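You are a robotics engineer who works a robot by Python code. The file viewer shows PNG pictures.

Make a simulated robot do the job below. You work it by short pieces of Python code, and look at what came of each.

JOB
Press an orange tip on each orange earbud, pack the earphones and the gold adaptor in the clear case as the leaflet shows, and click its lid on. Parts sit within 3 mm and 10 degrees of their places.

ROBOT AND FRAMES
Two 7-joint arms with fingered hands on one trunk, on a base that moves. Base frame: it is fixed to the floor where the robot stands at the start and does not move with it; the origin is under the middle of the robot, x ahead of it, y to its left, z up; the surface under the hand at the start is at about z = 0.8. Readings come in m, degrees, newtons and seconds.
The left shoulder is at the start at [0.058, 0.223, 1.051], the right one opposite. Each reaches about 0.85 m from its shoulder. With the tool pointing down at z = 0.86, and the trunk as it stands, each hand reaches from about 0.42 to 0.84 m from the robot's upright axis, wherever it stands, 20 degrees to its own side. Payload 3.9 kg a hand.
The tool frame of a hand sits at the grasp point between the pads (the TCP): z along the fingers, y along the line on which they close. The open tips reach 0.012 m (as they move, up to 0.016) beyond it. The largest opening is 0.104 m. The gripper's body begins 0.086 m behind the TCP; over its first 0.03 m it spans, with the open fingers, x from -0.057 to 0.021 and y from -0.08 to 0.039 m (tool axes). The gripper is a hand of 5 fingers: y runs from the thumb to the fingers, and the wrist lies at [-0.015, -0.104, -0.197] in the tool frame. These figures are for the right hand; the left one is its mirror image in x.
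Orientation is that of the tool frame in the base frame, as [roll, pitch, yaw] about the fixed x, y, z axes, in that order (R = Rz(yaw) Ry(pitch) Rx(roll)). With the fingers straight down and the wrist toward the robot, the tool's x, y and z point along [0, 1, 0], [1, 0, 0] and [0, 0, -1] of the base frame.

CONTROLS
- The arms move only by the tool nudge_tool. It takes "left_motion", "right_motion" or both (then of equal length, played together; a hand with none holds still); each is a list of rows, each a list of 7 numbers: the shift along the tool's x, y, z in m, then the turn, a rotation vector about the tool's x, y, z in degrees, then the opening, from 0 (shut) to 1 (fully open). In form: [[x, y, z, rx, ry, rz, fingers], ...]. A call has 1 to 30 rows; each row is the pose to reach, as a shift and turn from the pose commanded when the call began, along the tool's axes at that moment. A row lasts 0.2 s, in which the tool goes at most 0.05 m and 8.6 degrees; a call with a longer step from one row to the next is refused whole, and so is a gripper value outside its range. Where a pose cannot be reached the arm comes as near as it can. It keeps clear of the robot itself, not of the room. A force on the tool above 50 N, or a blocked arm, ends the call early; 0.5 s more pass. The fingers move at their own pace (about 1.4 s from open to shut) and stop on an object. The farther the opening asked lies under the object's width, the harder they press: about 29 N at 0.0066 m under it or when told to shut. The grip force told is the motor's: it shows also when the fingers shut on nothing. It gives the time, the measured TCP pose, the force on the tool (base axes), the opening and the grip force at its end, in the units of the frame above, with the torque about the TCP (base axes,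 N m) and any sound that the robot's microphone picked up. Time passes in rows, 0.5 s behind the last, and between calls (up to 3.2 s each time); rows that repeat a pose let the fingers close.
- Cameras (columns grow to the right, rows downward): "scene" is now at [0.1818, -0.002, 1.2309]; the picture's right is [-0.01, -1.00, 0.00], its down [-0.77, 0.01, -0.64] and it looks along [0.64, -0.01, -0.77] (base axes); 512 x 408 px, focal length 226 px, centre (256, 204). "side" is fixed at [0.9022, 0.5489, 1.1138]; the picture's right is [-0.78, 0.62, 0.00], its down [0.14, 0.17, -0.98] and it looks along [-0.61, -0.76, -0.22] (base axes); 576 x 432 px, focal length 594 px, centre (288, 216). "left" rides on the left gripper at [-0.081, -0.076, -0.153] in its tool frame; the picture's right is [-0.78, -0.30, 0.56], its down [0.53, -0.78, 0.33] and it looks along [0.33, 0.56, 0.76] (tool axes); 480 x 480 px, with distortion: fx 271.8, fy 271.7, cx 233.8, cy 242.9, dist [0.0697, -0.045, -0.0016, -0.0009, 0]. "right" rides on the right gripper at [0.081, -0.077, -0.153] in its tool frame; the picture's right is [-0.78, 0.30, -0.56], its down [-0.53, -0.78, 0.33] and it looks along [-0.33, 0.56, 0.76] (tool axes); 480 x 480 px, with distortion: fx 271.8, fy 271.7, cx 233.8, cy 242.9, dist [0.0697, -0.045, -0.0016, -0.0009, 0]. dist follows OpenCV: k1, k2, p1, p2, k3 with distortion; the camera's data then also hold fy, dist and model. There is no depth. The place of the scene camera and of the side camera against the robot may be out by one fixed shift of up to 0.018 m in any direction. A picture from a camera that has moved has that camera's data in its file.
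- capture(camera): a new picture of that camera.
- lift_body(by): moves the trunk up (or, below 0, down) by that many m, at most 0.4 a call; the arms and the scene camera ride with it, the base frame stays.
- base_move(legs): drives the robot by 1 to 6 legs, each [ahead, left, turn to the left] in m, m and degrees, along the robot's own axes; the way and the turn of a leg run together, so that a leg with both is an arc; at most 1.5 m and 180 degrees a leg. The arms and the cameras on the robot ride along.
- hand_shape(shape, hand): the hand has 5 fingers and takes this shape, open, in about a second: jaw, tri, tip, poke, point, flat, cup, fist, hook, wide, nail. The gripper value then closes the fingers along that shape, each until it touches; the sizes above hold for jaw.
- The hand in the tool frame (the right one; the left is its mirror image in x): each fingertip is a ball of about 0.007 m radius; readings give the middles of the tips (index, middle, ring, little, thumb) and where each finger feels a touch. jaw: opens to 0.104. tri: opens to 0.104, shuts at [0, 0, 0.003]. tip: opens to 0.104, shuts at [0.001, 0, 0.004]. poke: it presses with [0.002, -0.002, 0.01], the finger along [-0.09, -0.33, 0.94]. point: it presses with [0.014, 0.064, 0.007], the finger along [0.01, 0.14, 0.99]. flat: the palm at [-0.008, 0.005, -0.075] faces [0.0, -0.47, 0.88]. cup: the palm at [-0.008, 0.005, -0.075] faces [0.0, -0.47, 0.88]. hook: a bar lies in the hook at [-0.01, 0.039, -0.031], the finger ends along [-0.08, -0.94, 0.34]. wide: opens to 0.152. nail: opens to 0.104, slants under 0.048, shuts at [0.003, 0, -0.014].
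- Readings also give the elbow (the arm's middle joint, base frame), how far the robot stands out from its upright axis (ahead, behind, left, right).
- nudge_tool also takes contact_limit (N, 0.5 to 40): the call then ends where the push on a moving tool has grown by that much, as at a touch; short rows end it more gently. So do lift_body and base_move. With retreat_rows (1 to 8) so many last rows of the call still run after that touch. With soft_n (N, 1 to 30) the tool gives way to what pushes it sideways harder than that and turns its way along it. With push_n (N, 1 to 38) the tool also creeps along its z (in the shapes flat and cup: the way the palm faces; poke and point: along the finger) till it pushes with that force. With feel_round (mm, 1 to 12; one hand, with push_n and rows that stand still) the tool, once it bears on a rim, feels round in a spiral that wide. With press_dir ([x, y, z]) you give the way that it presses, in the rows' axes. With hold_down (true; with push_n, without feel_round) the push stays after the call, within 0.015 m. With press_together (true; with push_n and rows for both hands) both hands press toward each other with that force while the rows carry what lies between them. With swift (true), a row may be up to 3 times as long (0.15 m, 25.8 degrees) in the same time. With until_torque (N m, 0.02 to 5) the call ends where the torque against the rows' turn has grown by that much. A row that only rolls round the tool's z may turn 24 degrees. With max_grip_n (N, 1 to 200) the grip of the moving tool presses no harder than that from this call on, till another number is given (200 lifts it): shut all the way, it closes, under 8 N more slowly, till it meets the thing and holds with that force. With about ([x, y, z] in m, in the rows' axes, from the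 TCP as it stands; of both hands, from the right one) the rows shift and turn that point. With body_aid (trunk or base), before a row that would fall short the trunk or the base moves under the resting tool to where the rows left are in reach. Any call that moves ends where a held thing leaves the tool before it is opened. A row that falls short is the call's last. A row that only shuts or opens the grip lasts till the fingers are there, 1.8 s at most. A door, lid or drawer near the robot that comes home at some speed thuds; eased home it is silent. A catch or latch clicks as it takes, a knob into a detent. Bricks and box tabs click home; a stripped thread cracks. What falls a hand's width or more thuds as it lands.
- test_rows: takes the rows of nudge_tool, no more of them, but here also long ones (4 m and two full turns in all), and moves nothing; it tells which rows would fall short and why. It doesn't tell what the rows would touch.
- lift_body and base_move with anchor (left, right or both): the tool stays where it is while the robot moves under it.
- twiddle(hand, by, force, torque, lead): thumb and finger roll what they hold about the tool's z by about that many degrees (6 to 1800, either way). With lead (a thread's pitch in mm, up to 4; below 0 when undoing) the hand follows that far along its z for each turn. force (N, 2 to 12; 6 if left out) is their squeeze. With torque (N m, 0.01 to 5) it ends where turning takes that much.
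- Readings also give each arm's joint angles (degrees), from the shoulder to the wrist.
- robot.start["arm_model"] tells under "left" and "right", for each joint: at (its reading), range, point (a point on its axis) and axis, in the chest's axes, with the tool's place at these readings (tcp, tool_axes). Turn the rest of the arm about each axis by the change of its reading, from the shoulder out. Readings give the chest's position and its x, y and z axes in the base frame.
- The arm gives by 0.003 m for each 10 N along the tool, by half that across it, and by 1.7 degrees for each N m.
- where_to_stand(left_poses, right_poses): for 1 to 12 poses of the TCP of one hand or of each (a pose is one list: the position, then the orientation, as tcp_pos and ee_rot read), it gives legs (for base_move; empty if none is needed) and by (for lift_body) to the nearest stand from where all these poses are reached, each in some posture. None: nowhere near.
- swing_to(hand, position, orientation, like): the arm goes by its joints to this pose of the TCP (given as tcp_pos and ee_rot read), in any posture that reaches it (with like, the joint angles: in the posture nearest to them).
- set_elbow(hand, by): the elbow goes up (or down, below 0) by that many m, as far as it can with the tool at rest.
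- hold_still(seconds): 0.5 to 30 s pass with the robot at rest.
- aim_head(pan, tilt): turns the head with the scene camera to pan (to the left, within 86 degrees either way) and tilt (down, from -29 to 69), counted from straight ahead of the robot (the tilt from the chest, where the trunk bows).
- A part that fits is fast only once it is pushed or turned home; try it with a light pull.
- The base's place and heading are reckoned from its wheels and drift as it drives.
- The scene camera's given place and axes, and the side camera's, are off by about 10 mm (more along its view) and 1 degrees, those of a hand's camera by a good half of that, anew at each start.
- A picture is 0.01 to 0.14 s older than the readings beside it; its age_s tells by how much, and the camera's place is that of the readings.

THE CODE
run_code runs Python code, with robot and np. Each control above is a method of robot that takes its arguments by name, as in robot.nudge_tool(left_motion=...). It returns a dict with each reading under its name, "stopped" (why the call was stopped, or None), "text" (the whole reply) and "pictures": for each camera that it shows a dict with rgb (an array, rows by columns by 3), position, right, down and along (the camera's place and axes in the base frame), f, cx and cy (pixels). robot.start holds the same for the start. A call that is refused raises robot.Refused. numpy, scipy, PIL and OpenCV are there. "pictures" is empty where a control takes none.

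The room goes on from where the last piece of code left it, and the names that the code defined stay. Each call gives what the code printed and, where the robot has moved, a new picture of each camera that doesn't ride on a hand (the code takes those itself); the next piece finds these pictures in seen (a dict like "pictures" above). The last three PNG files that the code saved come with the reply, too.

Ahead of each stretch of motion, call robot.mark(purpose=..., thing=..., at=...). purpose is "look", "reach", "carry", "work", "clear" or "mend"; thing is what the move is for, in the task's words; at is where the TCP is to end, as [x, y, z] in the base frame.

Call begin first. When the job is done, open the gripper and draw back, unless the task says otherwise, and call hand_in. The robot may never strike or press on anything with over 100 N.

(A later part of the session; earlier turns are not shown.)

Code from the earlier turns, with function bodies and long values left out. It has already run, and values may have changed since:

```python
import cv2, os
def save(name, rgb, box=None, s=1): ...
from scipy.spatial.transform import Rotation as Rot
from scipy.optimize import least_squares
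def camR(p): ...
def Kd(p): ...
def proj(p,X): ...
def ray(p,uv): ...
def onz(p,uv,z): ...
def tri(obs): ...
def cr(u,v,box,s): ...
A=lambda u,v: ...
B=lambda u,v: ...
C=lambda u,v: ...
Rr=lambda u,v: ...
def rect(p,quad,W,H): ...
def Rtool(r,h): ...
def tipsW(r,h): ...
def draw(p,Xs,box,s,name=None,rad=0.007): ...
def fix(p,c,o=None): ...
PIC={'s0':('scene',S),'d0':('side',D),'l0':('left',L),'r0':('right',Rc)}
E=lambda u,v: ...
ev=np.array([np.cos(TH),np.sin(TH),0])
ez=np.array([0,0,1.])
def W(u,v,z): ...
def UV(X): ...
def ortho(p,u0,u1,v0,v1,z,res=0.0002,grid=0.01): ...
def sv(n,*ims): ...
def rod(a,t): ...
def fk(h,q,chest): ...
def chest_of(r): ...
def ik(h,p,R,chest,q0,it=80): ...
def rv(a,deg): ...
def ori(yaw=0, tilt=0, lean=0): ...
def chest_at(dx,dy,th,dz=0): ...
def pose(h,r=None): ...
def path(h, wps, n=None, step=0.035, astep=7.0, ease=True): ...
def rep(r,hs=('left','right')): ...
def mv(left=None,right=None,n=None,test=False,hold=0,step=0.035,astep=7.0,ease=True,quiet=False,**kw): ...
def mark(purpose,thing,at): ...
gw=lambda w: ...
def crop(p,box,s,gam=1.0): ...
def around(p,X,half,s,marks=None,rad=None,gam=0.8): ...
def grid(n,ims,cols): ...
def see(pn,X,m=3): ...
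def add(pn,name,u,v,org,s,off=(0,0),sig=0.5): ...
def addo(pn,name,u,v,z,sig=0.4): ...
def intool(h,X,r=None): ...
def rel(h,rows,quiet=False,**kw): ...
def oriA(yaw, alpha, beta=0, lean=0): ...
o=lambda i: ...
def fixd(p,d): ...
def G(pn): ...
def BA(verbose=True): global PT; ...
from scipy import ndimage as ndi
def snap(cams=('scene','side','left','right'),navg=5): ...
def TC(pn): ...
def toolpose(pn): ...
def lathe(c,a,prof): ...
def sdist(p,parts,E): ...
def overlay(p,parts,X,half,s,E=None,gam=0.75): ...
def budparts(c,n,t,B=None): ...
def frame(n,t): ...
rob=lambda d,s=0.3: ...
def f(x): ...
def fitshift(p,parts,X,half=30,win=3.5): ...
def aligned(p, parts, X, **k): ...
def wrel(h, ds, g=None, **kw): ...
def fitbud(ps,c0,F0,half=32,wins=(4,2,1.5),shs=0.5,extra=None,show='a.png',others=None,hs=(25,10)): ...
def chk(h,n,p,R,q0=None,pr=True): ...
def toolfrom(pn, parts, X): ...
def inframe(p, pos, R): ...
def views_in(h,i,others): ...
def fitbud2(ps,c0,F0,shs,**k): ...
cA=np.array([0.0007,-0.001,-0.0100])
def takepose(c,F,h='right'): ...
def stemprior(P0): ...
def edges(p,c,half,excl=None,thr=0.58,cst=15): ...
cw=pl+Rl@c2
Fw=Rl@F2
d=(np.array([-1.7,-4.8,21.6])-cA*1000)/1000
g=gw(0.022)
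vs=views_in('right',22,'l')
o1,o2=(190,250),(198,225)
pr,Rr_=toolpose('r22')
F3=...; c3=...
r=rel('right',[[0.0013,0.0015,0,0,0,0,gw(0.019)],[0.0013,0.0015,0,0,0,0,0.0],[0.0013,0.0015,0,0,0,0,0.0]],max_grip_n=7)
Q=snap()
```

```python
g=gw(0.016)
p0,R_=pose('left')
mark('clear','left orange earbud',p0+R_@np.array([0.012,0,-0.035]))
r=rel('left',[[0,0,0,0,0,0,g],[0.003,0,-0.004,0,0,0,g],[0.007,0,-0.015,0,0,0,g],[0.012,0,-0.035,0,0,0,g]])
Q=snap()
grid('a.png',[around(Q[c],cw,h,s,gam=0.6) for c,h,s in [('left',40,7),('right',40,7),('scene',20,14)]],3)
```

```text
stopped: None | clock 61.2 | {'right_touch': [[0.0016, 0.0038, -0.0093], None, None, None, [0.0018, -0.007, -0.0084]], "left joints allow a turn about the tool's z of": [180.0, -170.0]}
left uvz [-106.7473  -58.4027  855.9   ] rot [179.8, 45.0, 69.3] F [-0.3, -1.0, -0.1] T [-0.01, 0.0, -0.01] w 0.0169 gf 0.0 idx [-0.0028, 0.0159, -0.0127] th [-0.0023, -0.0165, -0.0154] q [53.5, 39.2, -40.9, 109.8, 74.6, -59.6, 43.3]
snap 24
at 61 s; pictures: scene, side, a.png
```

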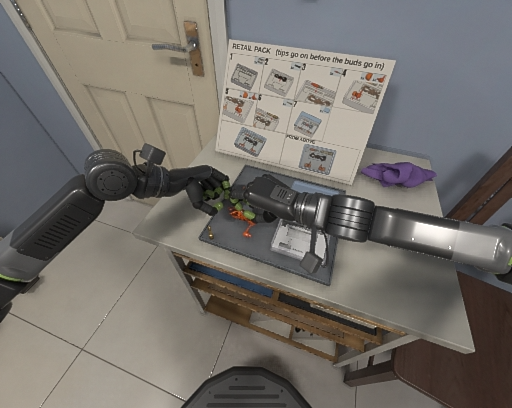

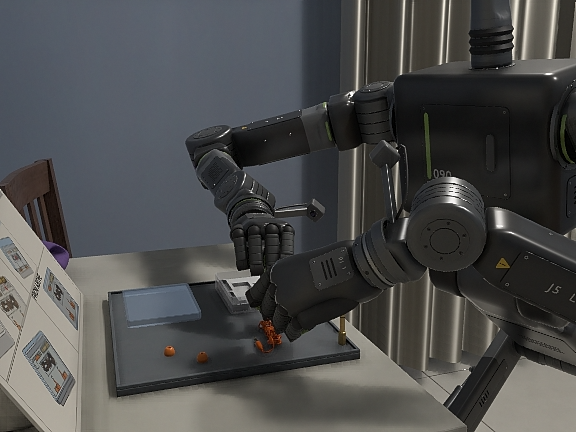

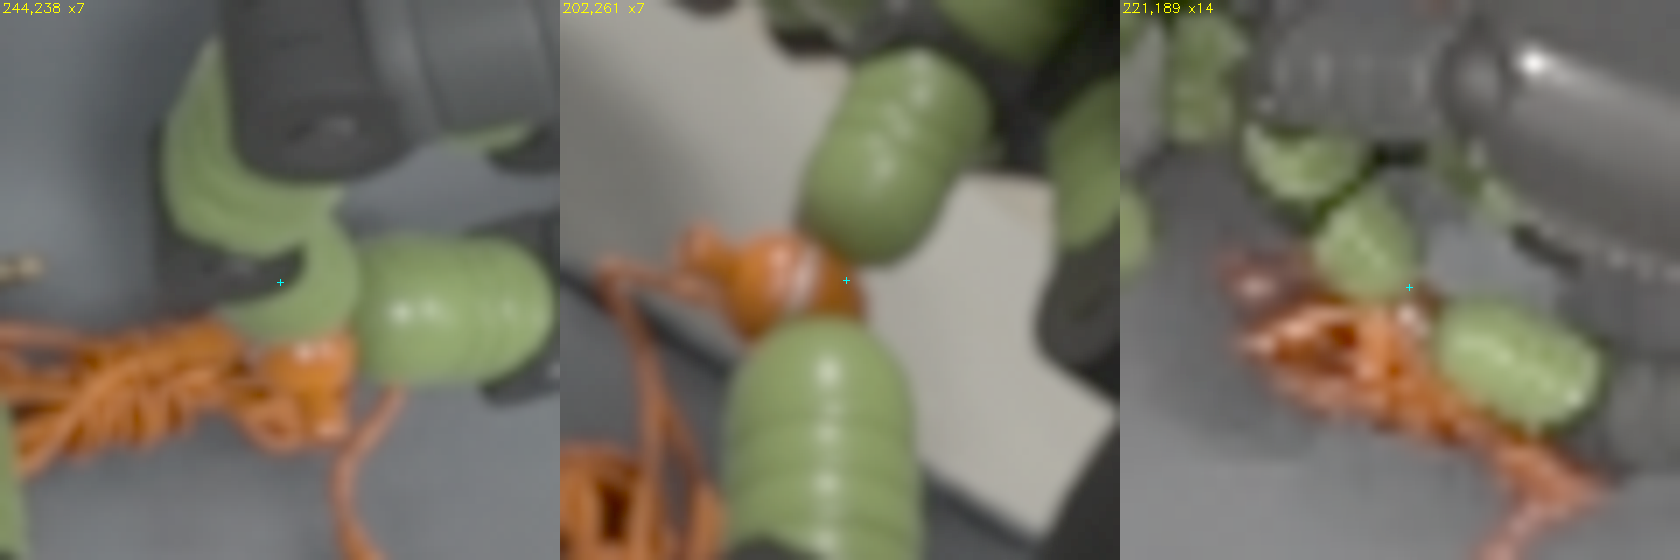

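```python
TP=dict(R=6.0,H=9.2,a=10.4)
def tipparts(c,a,T_=None):  # c: centre of the base, a: toward the dome
    T_=T_ or TP; hs=np.array([0,0.2,0.4,0.55,0.7,0.82,0.92,1.0])*T_['H']
    return [lathe(c,a,[(h,T_['R']*np.sqrt(1-(h/T_['a'])**2)) for h in hs])]
def fittip(ps,c0,a0,shs,half=22,wins=(4,2,1.2),extra=None,show=None,hs=(18,12),others=None):
    Es=[edges(p,proj(p,c0+a0*0.004)[0],half) for p in ps]; x=np.zeros(6+2*len(ps)); shs=np.repeat(shs,2)
    un=lambda x:(c0+x[:3]/1000,Rot.from_rotvec(x[3:6]*0.1).as_matrix()@a0)
    for w in wins:
        parts=tipparts(*un(x))
        es=[E_[np.abs(sdist(p,parts,E_+x[6+2*i:8+2*i]))<w] for i,(p,E_) in enumerate(zip(ps,Es))]
        if others is not None: es=[e[sdist(p,others,e)>1.5] for p,e in zip(ps,es)]
        def f(x):
            c,a=un(x); parts=tipparts(c,a)
            res=[0.5*rob(sdist(p,parts,e+x[6+2*i:8+2*i]),0.15*w+0.1) for i,(p,e) in enumerate(zip(ps,es))]+[x[6:]/shs,x[:3]/20,x[3:6]/5]
            if extra: res.append(extra(c,a))
            return np.concatenate(res)
        s=least_squares(f,x); x=s.x
    c,a=un(x); print('shift',np.round(x[6:],2))
    if show: grid(show,[overlay(dict(p,cx=p['cx']-x[6+2*i],cy=p['cy']-x[7+2*i]),tipparts(c,a),c+a*0.004,*hs,e) for i,(p,e) in enumerate(zip(ps,es))],min(3,len(ps)))
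    return c,a
stand=lambda c,a: np.r_[(c[2]-0.8081)/0.0002,a[:2]/0.005]
tA,_=fittip([G('d24'),G('d21')],W(-0.1065,0.043,0.8081),ez,[0.3,0.3],extra=stand)
print(UV(tA)*1000)
RG=ori(-25); midN=np.array([-0.003,-0.001,0])
tG=W(-0.1068,0.0425,0.8015)-RG@midN
RP=rv(ez,30)@rv(ev,40)@ori(0)
cAin=np.array([0.0015,-0.0015,-0.008])
pP=W(-0.07,-0.062,0.86)-RP@cAin
Lw=[(W(-0.118,-0.01,0.86),ori(-12,-25),gw(0.020)),(tG+[0,0,0.035]-0.004*ev,ori(-25,-2),gw(0.022)),(tG+[0,0,0.018],RG,gw(0.022))]
Rw=[(pP,RP,0)]
t=mv(Lw,Rw,test=True)
assert 'every row is in reach' in t['text']
mark('reach','orange tip',tG)
r=mv(Lw,Rw)
Q=snap()
cw=pose('right')[0]+pose('right')[1]@cAin
grid('a.png',[around(Q[c],cw,h,s,gam=0.6) for c,h,s in [('left',40,7),('right',40,7),('scene',20,14)]]+[around(Q[c],tA+[0,0,0.005],h,s,gam=0.6) for c,h,s in [('left',40,7),('right',40,7),('side',40,7)]],3)
```

```text
shift [ 0.15 -0.2  -0.15  0.17]
[-105.51     40.6935  808.0906]
13 every row is in reach
left fingertips at the last pose, as now bent (base frame): [[0.601, -0.006, 0.833], [0.596, 0.017, 0.867], [0.605, 0.03, 0.875], [0.613, 0.039, 0.882], [0.579, 0.018, 0.835]]
right fingertips at the last pose, as now bent (base frame): [[0.489, 0.009, 0.866], [0.483, -0.03, 0.892], [0.485, -0.047, 0.888], [0.485, -0.06, 0.884], [0.469, 0.005, 0.866]]
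stopped: None | clock 64.4 | {'right_touch': [[0.0014, 0.0039, -0.0091], None, None, None, [0.0, -0.0072, -0.0095]], "left joints allow a turn about the tool's z of": [80.0, -140.0], "right joints allow a turn about the tool's z of": [310.0, -30.0]}
left uvz [-108.0132   44.813   820.    ] rot [179.9, 0.0, 44.1] F [-0.1, -0.1, 0.6] T [0.01, -0.01, 0.0] w 0.0218 gf 0.0 idx [-0.0025, 0.0187, -0.0131] th [-0.0031, -0.0182, -0.015] q [75.7, 20.7, -60.3, 85.9, 59.2, -70.8, 9.6]
right uvz [-73.4379 -62.8134 852.9   ] rot [180.0, -39.5, 99.3] F [-0.8, 0.4, -0.1] T [0.0, 0.01, 0.02] w 0.0052 gf 7.2 idx [0.0036, 0.0091, -0.0138] th [0.0024, -0.0119, -0.0153] q [73.3, 40.0, -70.0, 119.3, -130.2, 54.7, -96.1]
snap 25
at 64 s; pictures: scene, side, a.png
```

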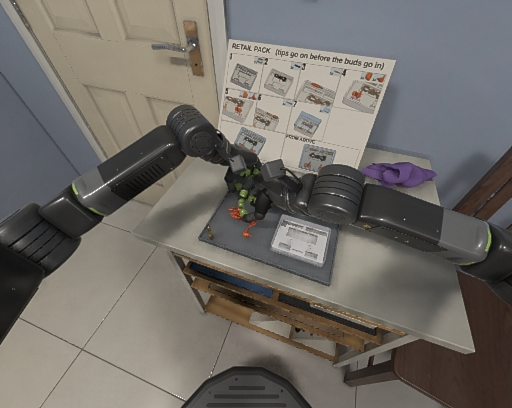

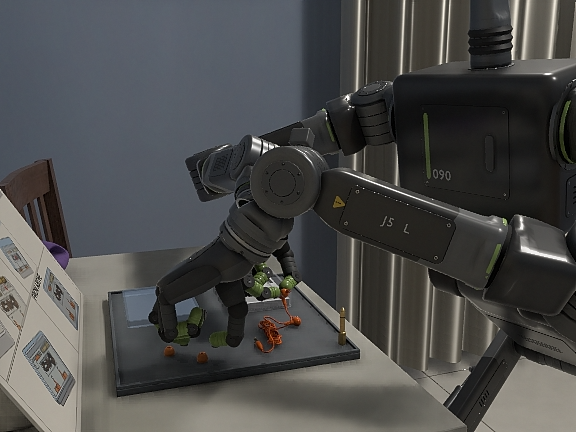

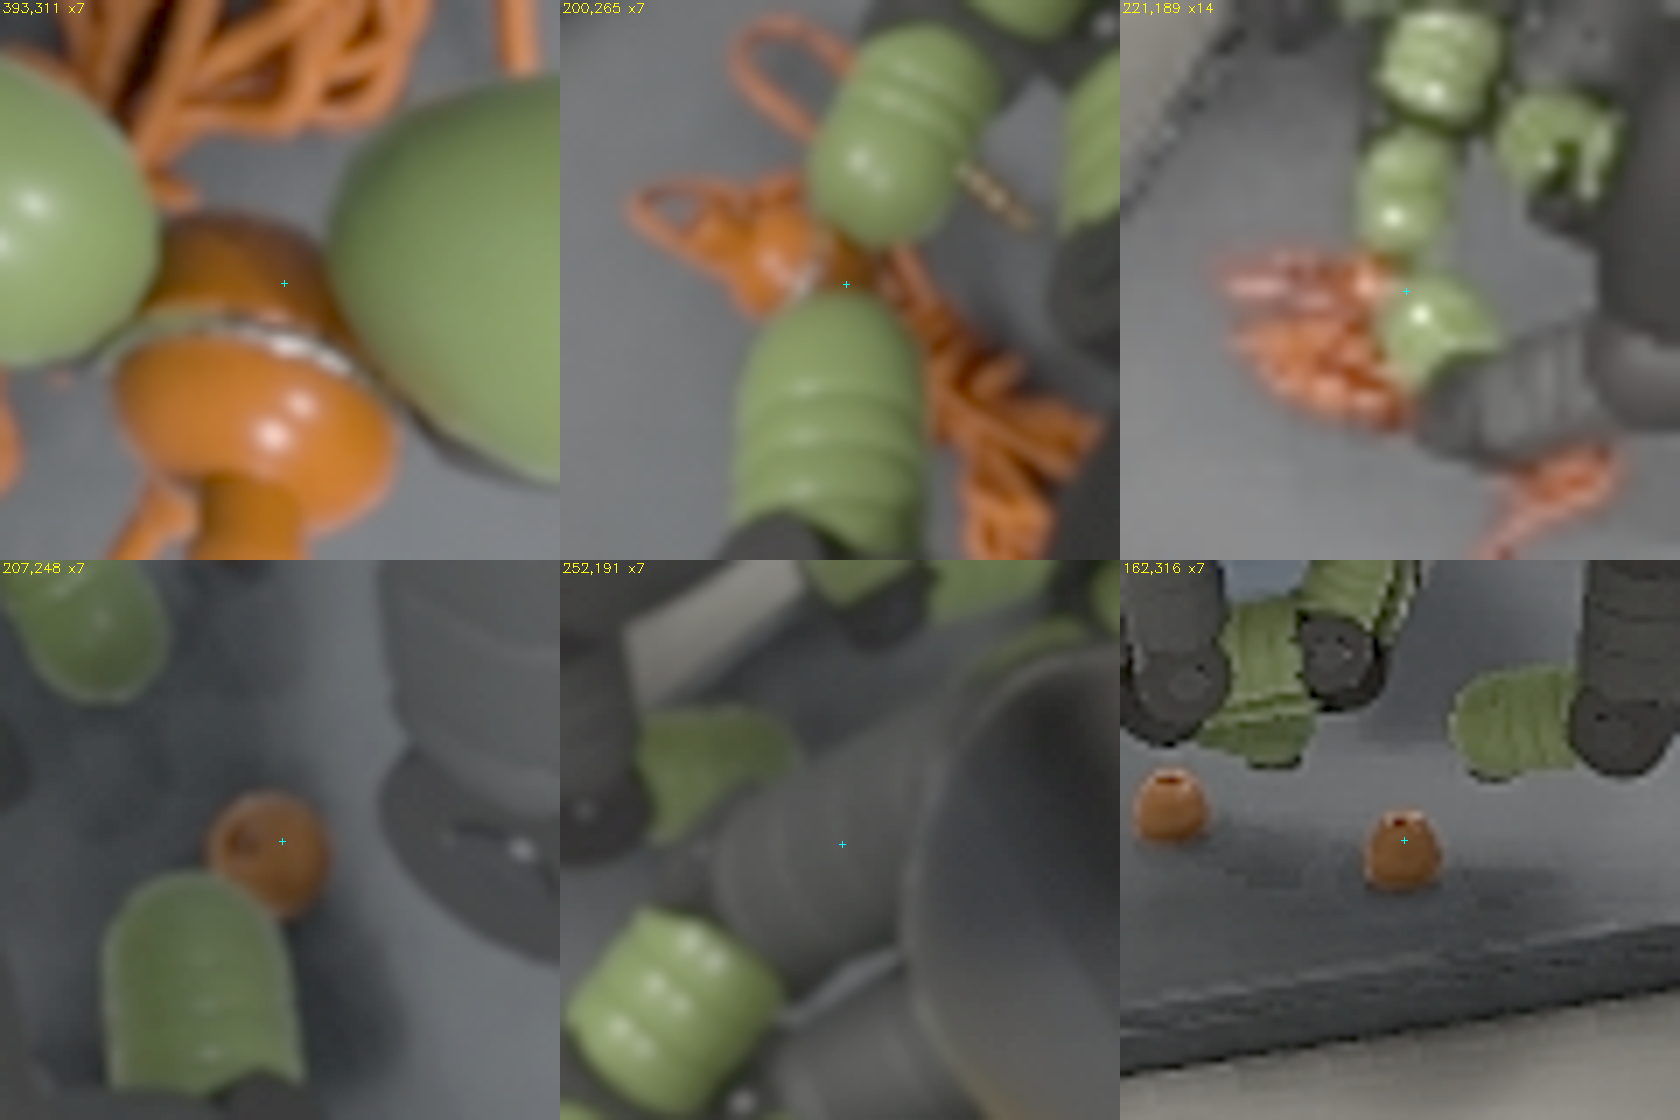

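```python
save('a.png',Q['left']['rgb'],s=2)
grid('b.png',[crop(PIC[k][1],(205,268,275,338),8,0.7) for k in ['r23','r24','r25']]+[crop(PIC['l25'][1],(375,300,480,420),4.6,0.7),around(Q['side'],cw,28,10),crop(PIC['s25'][1],(220,190,260,230),14,0.8)],3)
```

```text
at 64 s; pictures: a.png, b.png
```

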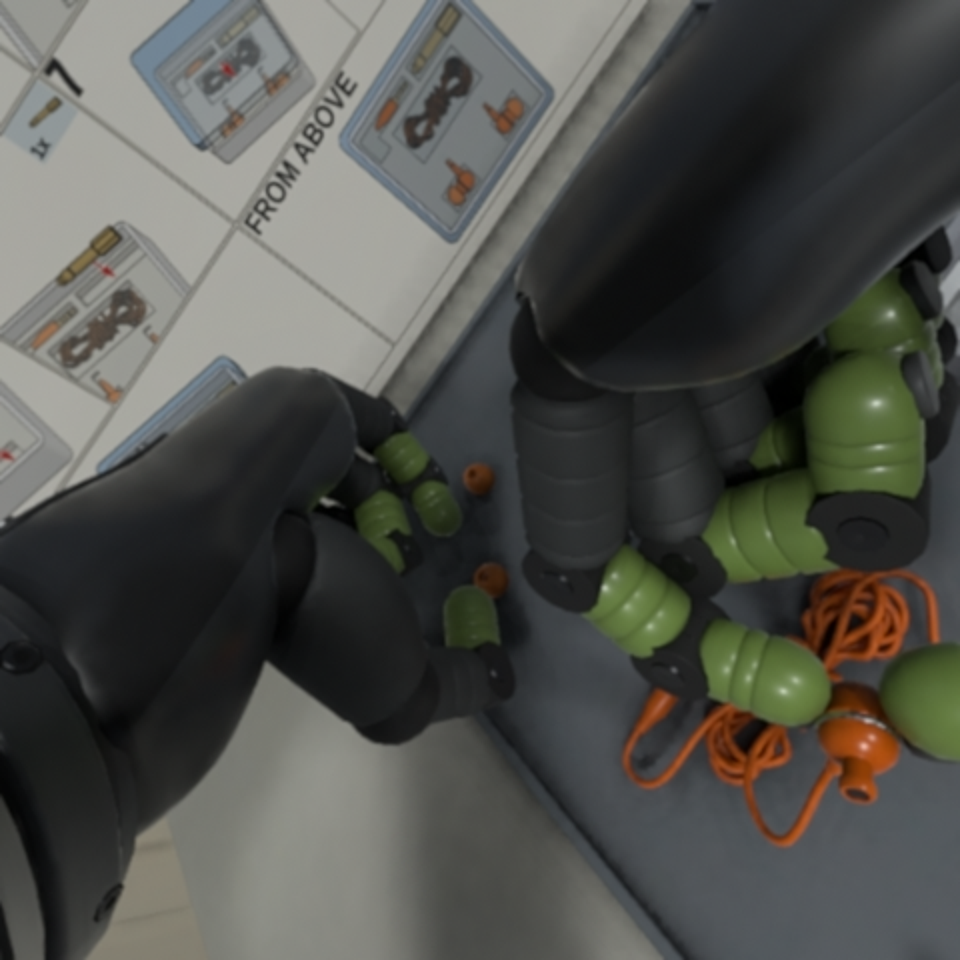

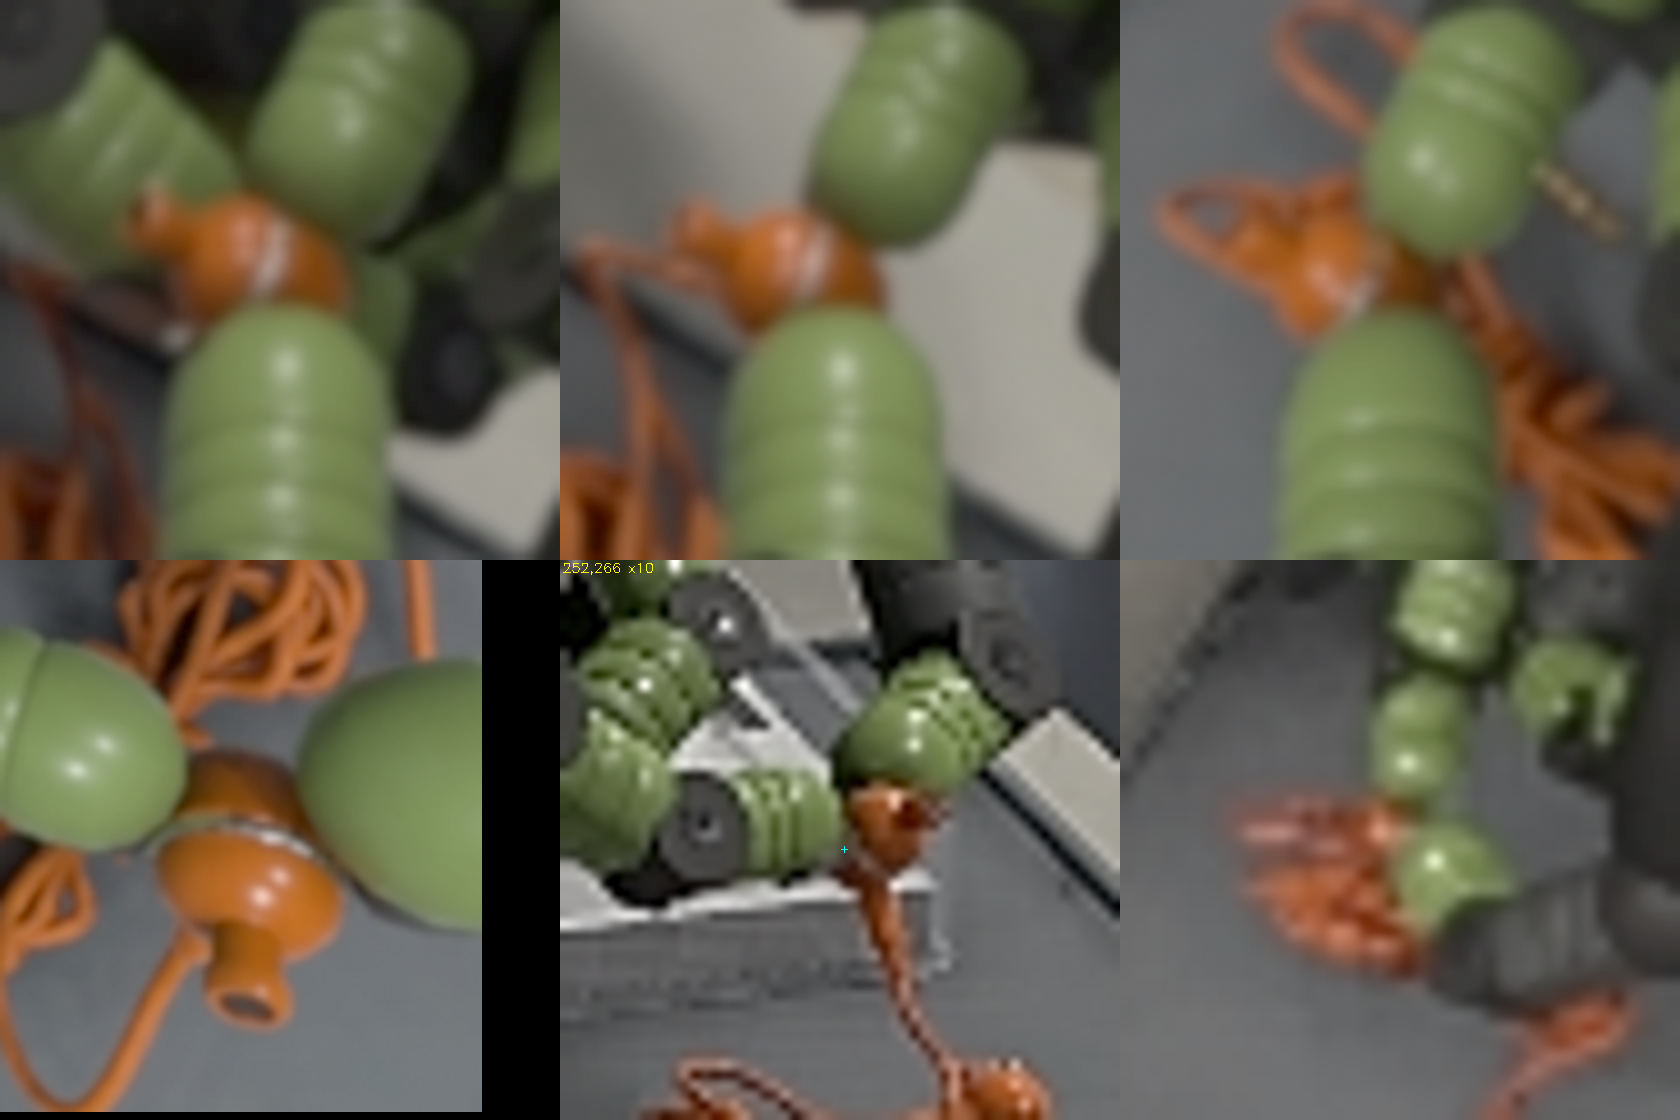

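```python
vs=views_in('right',25,'ld'); oR,oL,oD=(205,268),(375,300),(252,266)
noz,e=tri([(vs[0],cr(1232-1120,228,oR,8)),(vs[1],cr(247,1007-560,oL,4.6)),(vs[2],cr(913-560,815-560,oD,10))]); print('nozzle end',noz*1000,e)
X,e=tri([(vs[0],cr(1442-1120,178,oR,8)),(vs[1],cr(85,748-560,oL,4.6)),(vs[2],cr(795-560,822-560,oD,10))]); print('index',X*1000,e)
X,e=tri([(vs[0],cr(1390-1120,420,oR,8)),(vs[1],cr(440,795-560,oL,4.6)),(vs[2],cr(900-560,738-560,oD,10))]); print('thumb',X*1000,e)
BS=dict(r0=3.6,r1=4.75,R=5.55,rear=4.9,sr=4.2,sh=8.9,rsh=3.0,rn=2.25,ln=14.4,rs=2.3,so=-0.2)
def budparts(c,n,t,B=None):
    B=B or BS; R_=B['R']
    prof=[(-B['rear'],1.2),(-B['rear']+0.6,2.6),(-B['rear']+1.6,B['r0']),(-B['rear']+3.8,B['r1']),(B['sr']-1.2,R_-0.1),(B['sr']+0.8,R_),(B['sr']+(B['sh']-B['sr'])*0.55,R_-(R_-B['rsh'])*0.25),(B['sh'],B['rsh'])]
    return [lathe(c,n,prof),lathe(c,n,[(B['sh']-0.5,B['rn']),(B['ln'],B['rn'])]),lathe(c+n*B['so']/1000,t,[(3,B['rs']),(13,B['rs']*0.85),(18.5,1.2)])]
c0_=np.array([0.003,-0.002,-0.007]); 
grid('a.png',[overlay(p,budparts(noz-np.array([0.0144,0,0]),np.array([1.,0,0]),np.array([0,0,1.])),c0_,h,s) for p,h,s in zip(vs,(35,70,28),(8,4,10))],3)
```

```text
nozzle end [14.5397 -0.7958 -5.8636] [array([ 1.6, -1.7]), array([ 1.9, -0.6]), array([1. , 0.3])]
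index [  2.9806   8.0851 -13.1865] [array([-0.1, -1.4]), array([4.6, 1.5]), array([-0.6,  0.2])]
thumb [  4.2877 -12.4195 -17.2549] [array([-0.4, -3.6]), array([11.4,  0.3]), array([-0.6,  0.8])]
at 64 s; pictures: a.png
```

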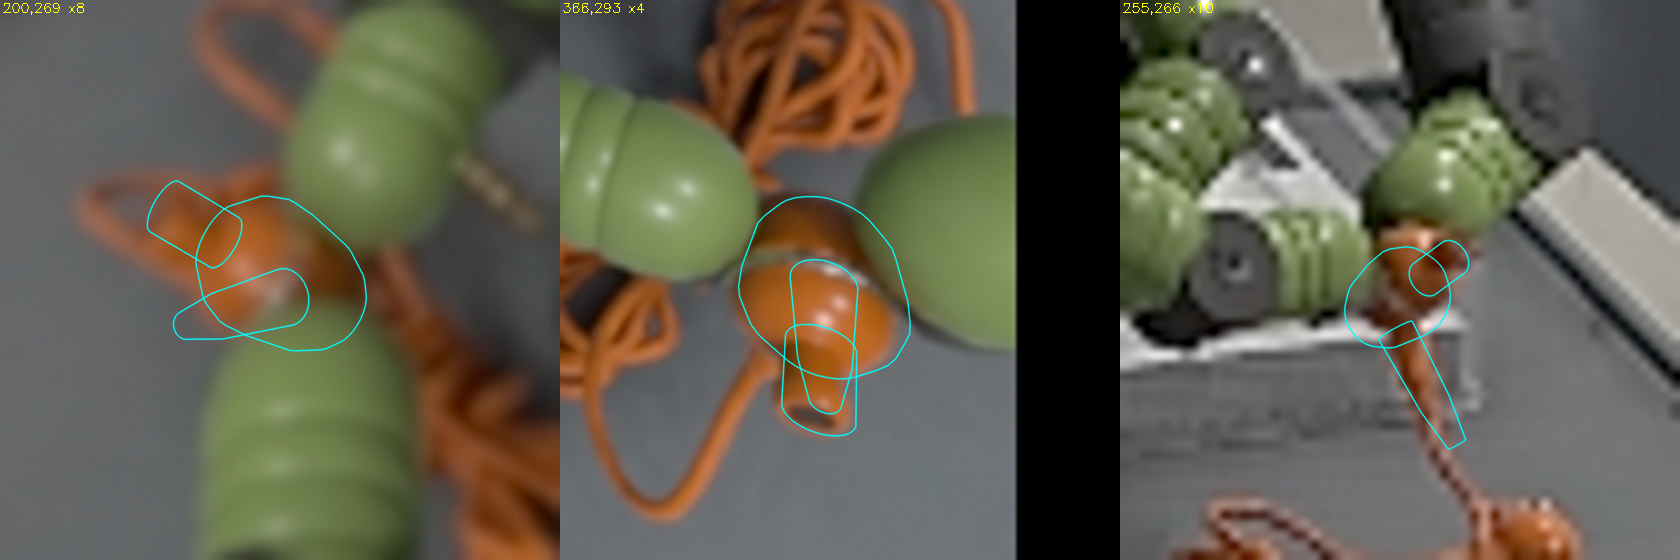

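```python
def gedges(p,c,half):
    x0,y0=max(0,int(c[0])-half),max(0,int(c[1])-half); im=p['rgb'][y0:y0+2*half,x0:x0+2*half].astype(float)
    s=4; im=ndi.gaussian_filter(cv2.resize(im,None,fx=s,fy=s,interpolation=cv2.INTER_CUBIC),(1,1,0))
    o=(im[...,1]-np.maximum(im[...,2],1.12*im[...,0]-0.12*im[...,1]-0.22*im[...,1]))/(im[...,1]+15)
    o=np.minimum((im[...,1]-im[...,2])/(im[...,1]+15)/0.42,((im[...,1]-im[...,0])/(im[...,1]+15)+0.25)/0.42)
    m=ndi.binary_fill_holes(ndi.binary_opening(o>0.5,iterations=2))
    cs,_=cv2.findContours(m.astype(np.uint8),cv2.RETR_EXTERNAL,cv2.CHAIN_APPROX_NONE)
    P_=np.vstack([k[:,0] for k in cs if len(k)>25]); ok=(P_.min(1)>4)&(P_[:,0]<m.shape[1]-5)&(P_[:,1]<m.shape[0]-5)
    return ((P_[ok]+0.5)/s-0.5+[x0,y0])[::2]
def finger(c,d,r,L=9):  # capsule: ball centre c, shaft toward d
    return lathe(c,d,[(-r*np.sin(a),r*np.cos(a)) for a in np.radians([88,70,55,40,25,12,0])]+[(L,r)])
ci,cth=np.array([0.0030,0.0088,-0.0138]),np.array([0.0027,-0.0121,-0.0155])
di,dt=np.array([0.05,1,-0.12]),np.array([0,-1,-0.08])
FP=[finger(ci,di,6.8),finger(cth,dt,8.0)]
ims=[]
for p,h,s in zip(vs,(35,70,28),(8,4,10)):
    ims.append(overlay(p,FP,(ci+cth)/2,h,s,gedges(p,proj(p,(ci+cth)/2)[0],h)))
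grid('a.png',ims,3)
```

```text
at 64 s; pictures: a.png
```

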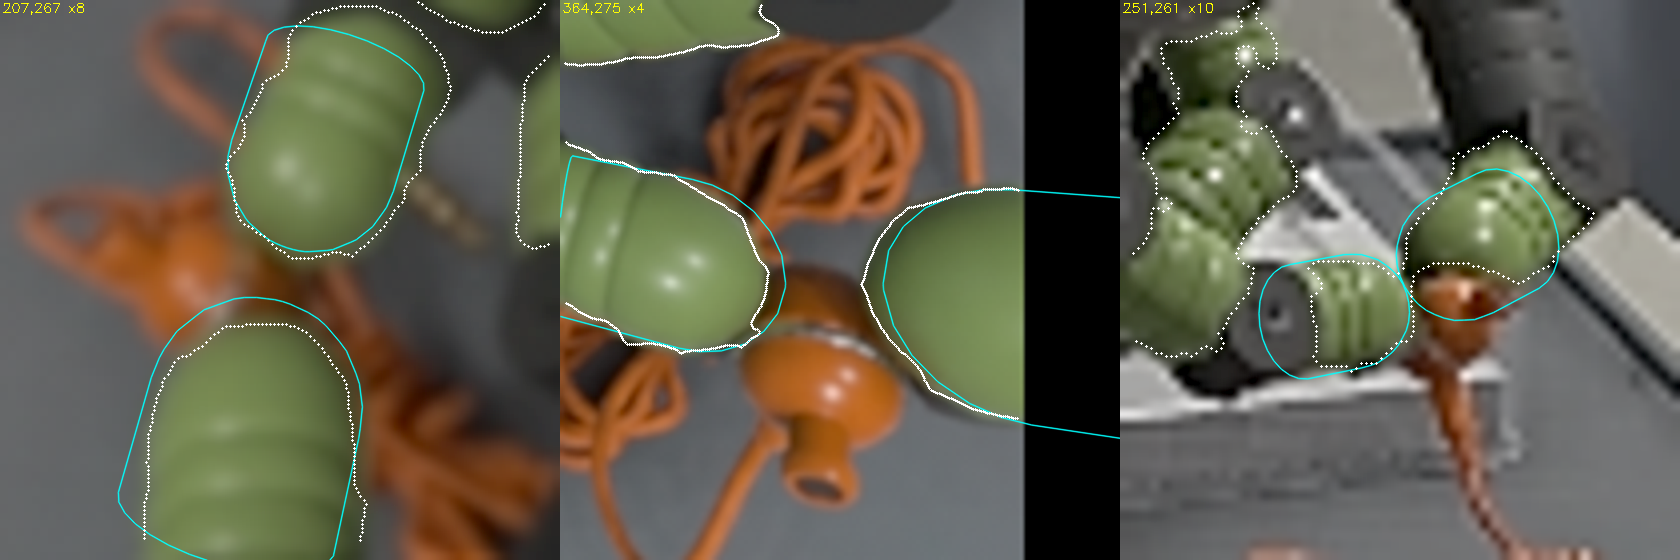

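```python
def shifted(p,sh): return dict(p,cx=p['cx']-sh[0],cy=p['cy']-sh[1])
Hs=(35,70,28); GE=[gedges(p,proj(p,(ci+cth)/2)[0],h) for p,h in zip(vs,Hs)]
OE=[edges(p,proj(p,np.array([0.006,-0.001,-0.006]))[0],h) for p,h in zip(vs,(35,70,28))]
keys=list(BS); c0_=np.array([0.0005,-0.002,-0.0065]); F0_=frame(np.array([1.,0.05,0]),np.array([0,0.25,1.]))
def un(x):
    FP=[finger(ci+x[12:15]/1000,di+[x[18],0,x[19]],x[22],6),finger(cth+x[15:18]/1000,dt+[x[20],0,x[21]],x[23],6)]
    B=dict(zip(keys,x[24:])); F=Rot.from_rotvec(x[3:6]*0.1).as_matrix()@F0_; c=c0_+x[:3]/1000
    return FP,budparts(c,*F.T[:2],B),c,F,B
x=np.r_[np.zeros(6),0,-2,4,0,0,0,np.zeros(10),6.9,7.8,list(BS.values())]; xp=x.copy()
sc=np.array([1,2.6,0.6])
def ballonly(p,FP,e):
    keep=np.zeros(len(e),bool)
    for X,c,d in zip(FP,(ci,cth),(di,dt)):
        a=proj(p,c)[0]; b=proj(p,c+0.004*d)[0]; u=(b-a)/np.linalg.norm(b-a); keep|=((e-a)@u<np.linalg.norm(b-a))&(np.abs(sdist(p,[X],e))<6)
    return keep
for w in (3,1.8,1.2):
    FP,BP,c,F,B=un(x); ge=[];oe=[]
    for i,p in enumerate(vs):
        e=GE[i]+x[6+2*i:8+2*i]; k=(np.abs(sdist(p,FP,e))<w*max(1,sc[i]))&ballonly(p,FP,e)&(sdist(p,BP,e)>1.0); ge.append(GE[i][k])
        e=OE[i]+x[6+2*i:8+2*i]; k=(np.abs(sdist(p,BP,e))<w*max(1,sc[i]))&(sdist(p,FP,e)>1.5); oe.append(OE[i][k])
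    def f(x):
        FP,BP,c,F,B=un(x); res=[]
        for i,p in enumerate(vs):
            sh=x[6+2*i:8+2*i]; s_=max(1,sc[i])
            res+=[0.4*rob(sdist(p,FP,ge[i]+sh)/s_,0.15*w+0.1)/np.sqrt(s_),0.5*rob(sdist(p,BP,oe[i]+sh)/s_,0.15*w+0.1)/np.sqrt(s_),sh/(2.0*sc[i])]
        res+=[x[:6]/10,x[12:18]/0.6,x[18:22]/0.15,(x[22:]-xp[22:])/0.4]
        return np.concatenate(res)
    x=least_squares(f,x).x
FP,BP,c,F,B=un(x)
print('bud',c*1000,F[:,0],F[:,1],'\nshifts',x[6:12],'fing',ci*1000+x[12:15],cth*1000+x[15:18],x[18:24],{k:round(float(v),2) for k,v in B.items()})
grid('a.png',[overlay(shifted(p,x[6+2*i:8+2*i]),FP+BP,c,h,s,np.r_[ge[i],oe[i]]) for i,(p,h,s) in enumerate(zip(vs,(35,70,28),(8,4,10)))],3)
```

```text
bud [ 1.5692 -1.5241 -7.6099] [ 0.9998 -0.0194 -0.0044] [0.009  0.2414 0.9704] 
shifts [ 0.1324 -1.6439  5.8749  0.1306 -0.1356 -0.1989] fing [  2.8081   9.1525 -13.952 ] [  2.4517 -12.1359 -15.2138] [-0.1984 -0.0525 -0.1559 -0.1758  6.8203  7.5389] {'r0': 3.3, 'r1': 3.91, 'R': 5.01, 'rear': 4.72, 'sr': 4.53, 'sh': 8.83, 'rsh': 2.93, 'rn': 2.12, 'ln': 13.99, 'rs': 1.82, 'so': -0.22}
at 64 s; pictures: a.png
```

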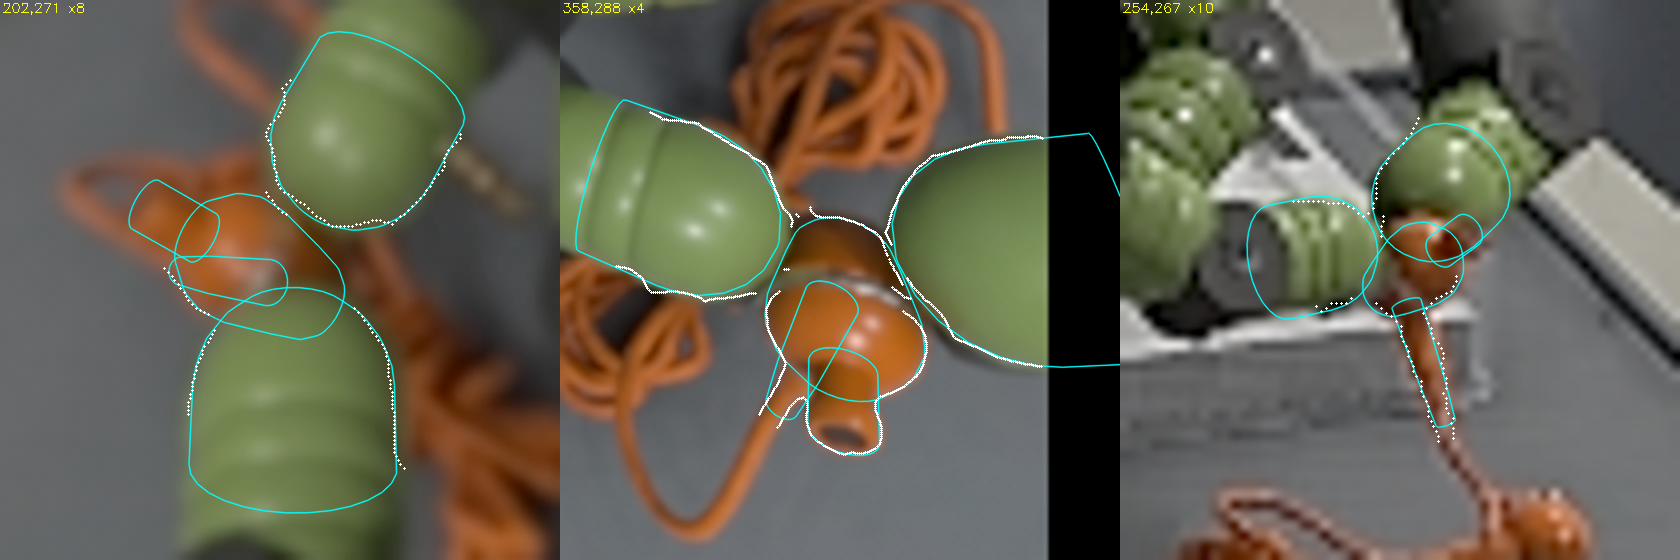

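```python
BS.update(r0=3.5,r1=4.3,R=5.25,rear=4.8,sr=4.4,sh=8.9,rsh=3.0,rn=2.2,ln=14.2,rs=2.1,so=-0.2)
cR,FR=c.copy(),F.copy(); SHR=x[6:8].copy()
mark('work','left orange earbud',pose('right')[0])
r=rel('right',[[0,0,0,0,0,0,0.0]]*3,max_grip_n=14)
Q=snap()
grid('b.png',[crop(PIC[k][1],(205,268,275,338),7,0.7) for k in ['r25','r26']]+[crop(PIC[k][1],(375,300,480,420),4.6,0.7) for k in ['l25','l26']],2)
tA,_=fittip([G('l26'),G('d26')],tA,ez,[0.7,0.3],extra=stand,show='a.png')
p_,R_=toolfrom('l26',tipparts(tA,ez),tA); print(UV(tA)*1000,(tA-p_)@R_*1000)
```

```text
stopped: None | clock 65.1 | {'left_mean force': [0.03, 0.3, 0.05], 'right_mean force': [0.41, -0.32, 0.12], 'right_touch': [[0.0013, 0.0037, -0.0083], None, None, None, [0.0015, -0.0074, -0.0081]], "right joints allow a turn about the tool's z of": [310.0, -30.0]}
right uvz [-73.5668 -62.7552 852.9   ] rot [180.0, -39.5, 99.4] F [0.2, 0.0, -0.2] T [0.05, -0.03, 0.0] w 0.0038 gf 14.1 idx [0.003, 0.009, -0.0135] th [0.0022, -0.0121, -0.0148] q [73.3, 40.0, -70.0, 119.3, -130.2, 54.7, -96.1]
snap 26
shift [ 0.88  0.7  -0.27  0.04]
[-108.0551   41.7775  808.1703] [-2.4108 -2.2362 10.8609]
at 65 s; pictures: scene, side, b.png, a.png
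```

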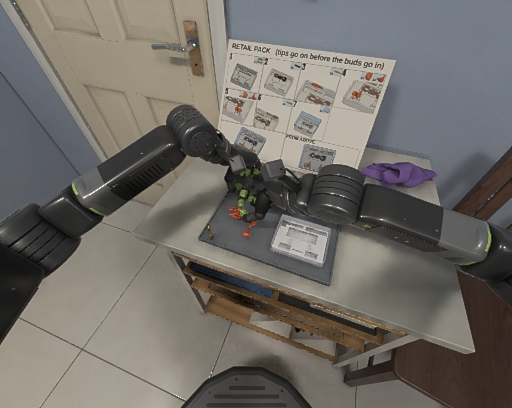

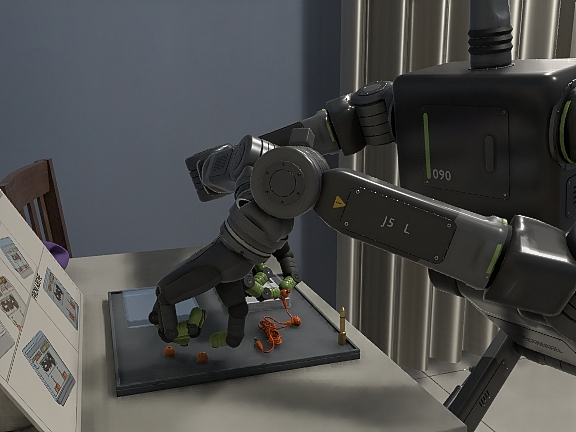

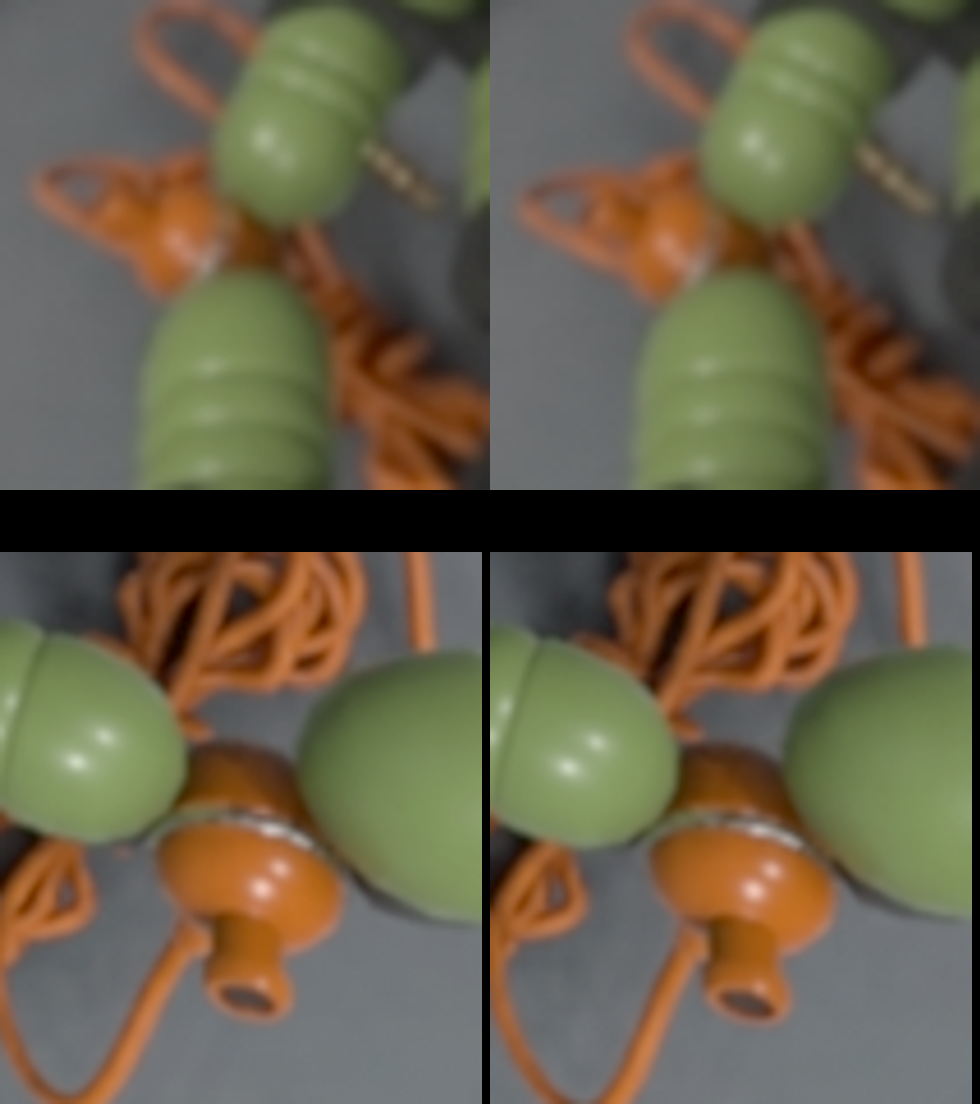

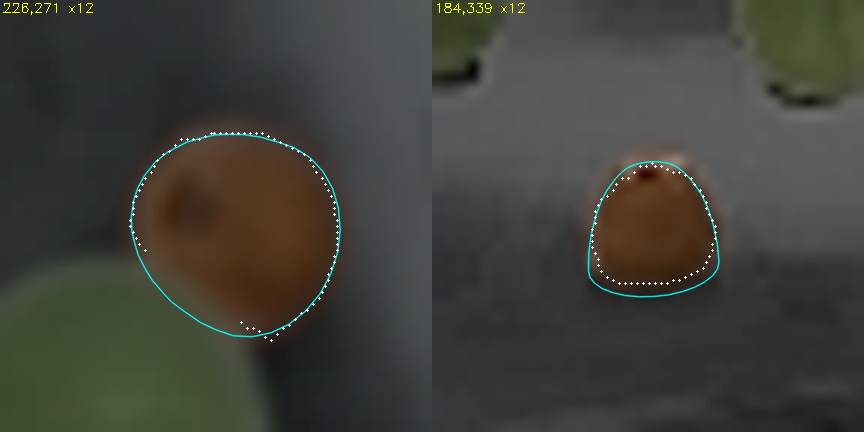

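```python
TP=dict(r0=5.7,r1=6.0,r2=5.5,r3=4.4,r4=2.8,H=9.2)
def tipparts(c,a,T_=None):
    T_=T_ or TP; H=T_['H']
    return [lathe(c,a,[(0,T_['r0']),(0.2*H,T_['r1']),(0.35*H,(T_['r1']+T_['r2'])/2+0.1),(0.5*H,T_['r2']),(0.65*H,(T_['r2']+T_['r3'])/2+0.15),(0.8*H,T_['r3']),(0.92*H,(T_['r3']+T_['r4'])/2+0.05),(H,T_['r4'])])]
def fitheld(vs,Hs,kind,c0_,F0_,ci,cth,di,dt,shp=2.0,shape=False,show='a.png',wins=(3,1.8,1.2),sh0=None,extra=None,others=None):
    sc=np.array([max(0.6,(p['f']/((c0_-p['position'])@p['along']))/1550) for p in vs]); n=len(vs)
    GE=[gedges(p,proj(p,(ci+cth)/2)[0],h) for p,h in zip(vs,Hs)]; OE=[edges(p,proj(p,c0_+0.004*F0_[:,0])[0],h) for p,h in zip(vs,Hs)]
    SP=BS if kind=='bud' else TP; keys=list(SP); shp=np.ones(n)*shp
    def un(x):
        FP=[finger(ci+x[6:9]/1000,di+[x[12],0,x[13]],6.85,6),finger(cth+x[9:12]/1000,dt+[x[14],0,x[15]],7.6,6)]
        B=dict(zip(keys,x[16+2*n:])) if shape else SP; F=Rot.from_rotvec(x[3:6]*0.1).as_matrix()@F0_; c=c0_+x[:3]/1000
        return FP,(budparts(c,*F.T[:2],B) if kind=='bud' else tipparts(c,F[:,0],B)),c,F,B
    x=np.r_[np.zeros(16),np.zeros(2*n) if sh0 is None else np.ravel(sh0),list(SP.values()) if shape else []]; xp=x.copy()
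    for w in wins:
        FP,BP,c,F,B=un(x); ge=[];oe=[]
        for i,p in enumerate(vs):
            sh=x[16+2*i:18+2*i]; e=GE[i]+sh; keep=np.zeros(len(e),bool)
            for X,cc,d in zip(FP,(ci,cth),(di,dt)):
                a=proj(p,cc)[0]; b=proj(p,cc+0.004*d)[0]; u=(b-a)/np.linalg.norm(b-a); keep|=((e-a)@u<np.linalg.norm(b-a))&(np.abs(sdist(p,[X],e))<6*max(1,sc[i]))
            ge.append(GE[i][(np.abs(sdist(p,FP,e))<w*max(1,sc[i]))&keep&(sdist(p,BP,e)>1.0)])
            e=OE[i]+sh; k=(np.abs(sdist(p,BP,e))<w*max(1,sc[i]))&(sdist(p,FP,e)>1.2)
            if others is not None: k&=sdist(p,others,e)>1.5
            oe.append(OE[i][k])
        def f(x):
            FP,BP,c,F,B=un(x); res=[]
            for i,p in enumerate(vs):
                sh=x[16+2*i:18+2*i]; s_=max(1,sc[i])
                res+=[0.4*rob(sdist(p,FP,ge[i]+sh)/s_,0.15*w+0.1)/np.sqrt(s_),0.5*rob(sdist(p,BP,oe[i]+sh)/s_,0.15*w+0.1)/np.sqrt(s_),(sh-xp[16+2*i:18+2*i])/(shp[i]*sc[i])]
            res+=[x[:3]/10,x[3:6]/3,x[6:12]/0.7,x[12:16]/0.15,(x[16+2*n:]-xp[16+2*n:])/0.4]
            if extra: res.append(extra(c,F))
            return np.concatenate(res)
        x=least_squares(f,x).x
    FP,BP,c,F,B=un(x)
    print(kind,np.round(c*1000,2),'axis',np.round(F[:,0],3),('stem',np.round(F[:,1],2)) if kind=='bud' else '','shifts',np.round(x[16:16+2*n],2),'fing',np.round(ci*1000+x[6:9],1),np.round(cth*1000+x[9:12],1),{k:round(float(v),2) for k,v in B.items()} if shape else '')
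    if show: grid(show,[overlay(shifted(p,x[16+2*i:18+2*i]),FP+BP,c+0.003*F[:,0],h,280/h,np.r_[ge[i],oe[i]]) for i,(p,h) in enumerate(zip(vs,Hs))],min(3,n))
    return c,F,x[16:16+2*n].reshape(-1,2),B
LI,LT=np.array([-0.0033,0.0093,-0.0136]),np.array([-0.0028,-0.0130,-0.0154]); LDI,LDT=np.array([0.15,1,-0.17]),np.array([0.15,-1,-0.25])
vs=views_in('left',12,'r')+[views_in('left',11,'d')[1],views_in('left',16,'d')[1],views_in('left',11,'r')[1]]
cT,FT,sh,B=fitheld(vs,(30,50,22,22,26),'tip',np.array([-0.003,-0.0015,-0.0065]),frame(-ez,np.array([1.,0,0])),LI,LT,LDI,LDT,shp=[0.5,3,2,2,3],shape=True,sh0=[[0,0],[-2,-4],[0,0],[0,0],[-2,0]],wins=(4,3,1.8,1.2))
```

```text
tip [-3.43 -2.74 -7.01] axis [-0.016  0.038 -0.999]  shifts [-0.47 -0.24 -1.85  0.08  0.88 -0.44  0.02 -0.36 -2.59 -0.25] fing [ -4.1   8.6 -13.7] [ -2.8 -12.7 -15.1] {'r0': 5.53, 'r1': 5.99, 'r2': 5.62, 'r3': 4.7, 'r4': 2.45, 'H': 8.57}
at 65 s; pictures: a.png
```

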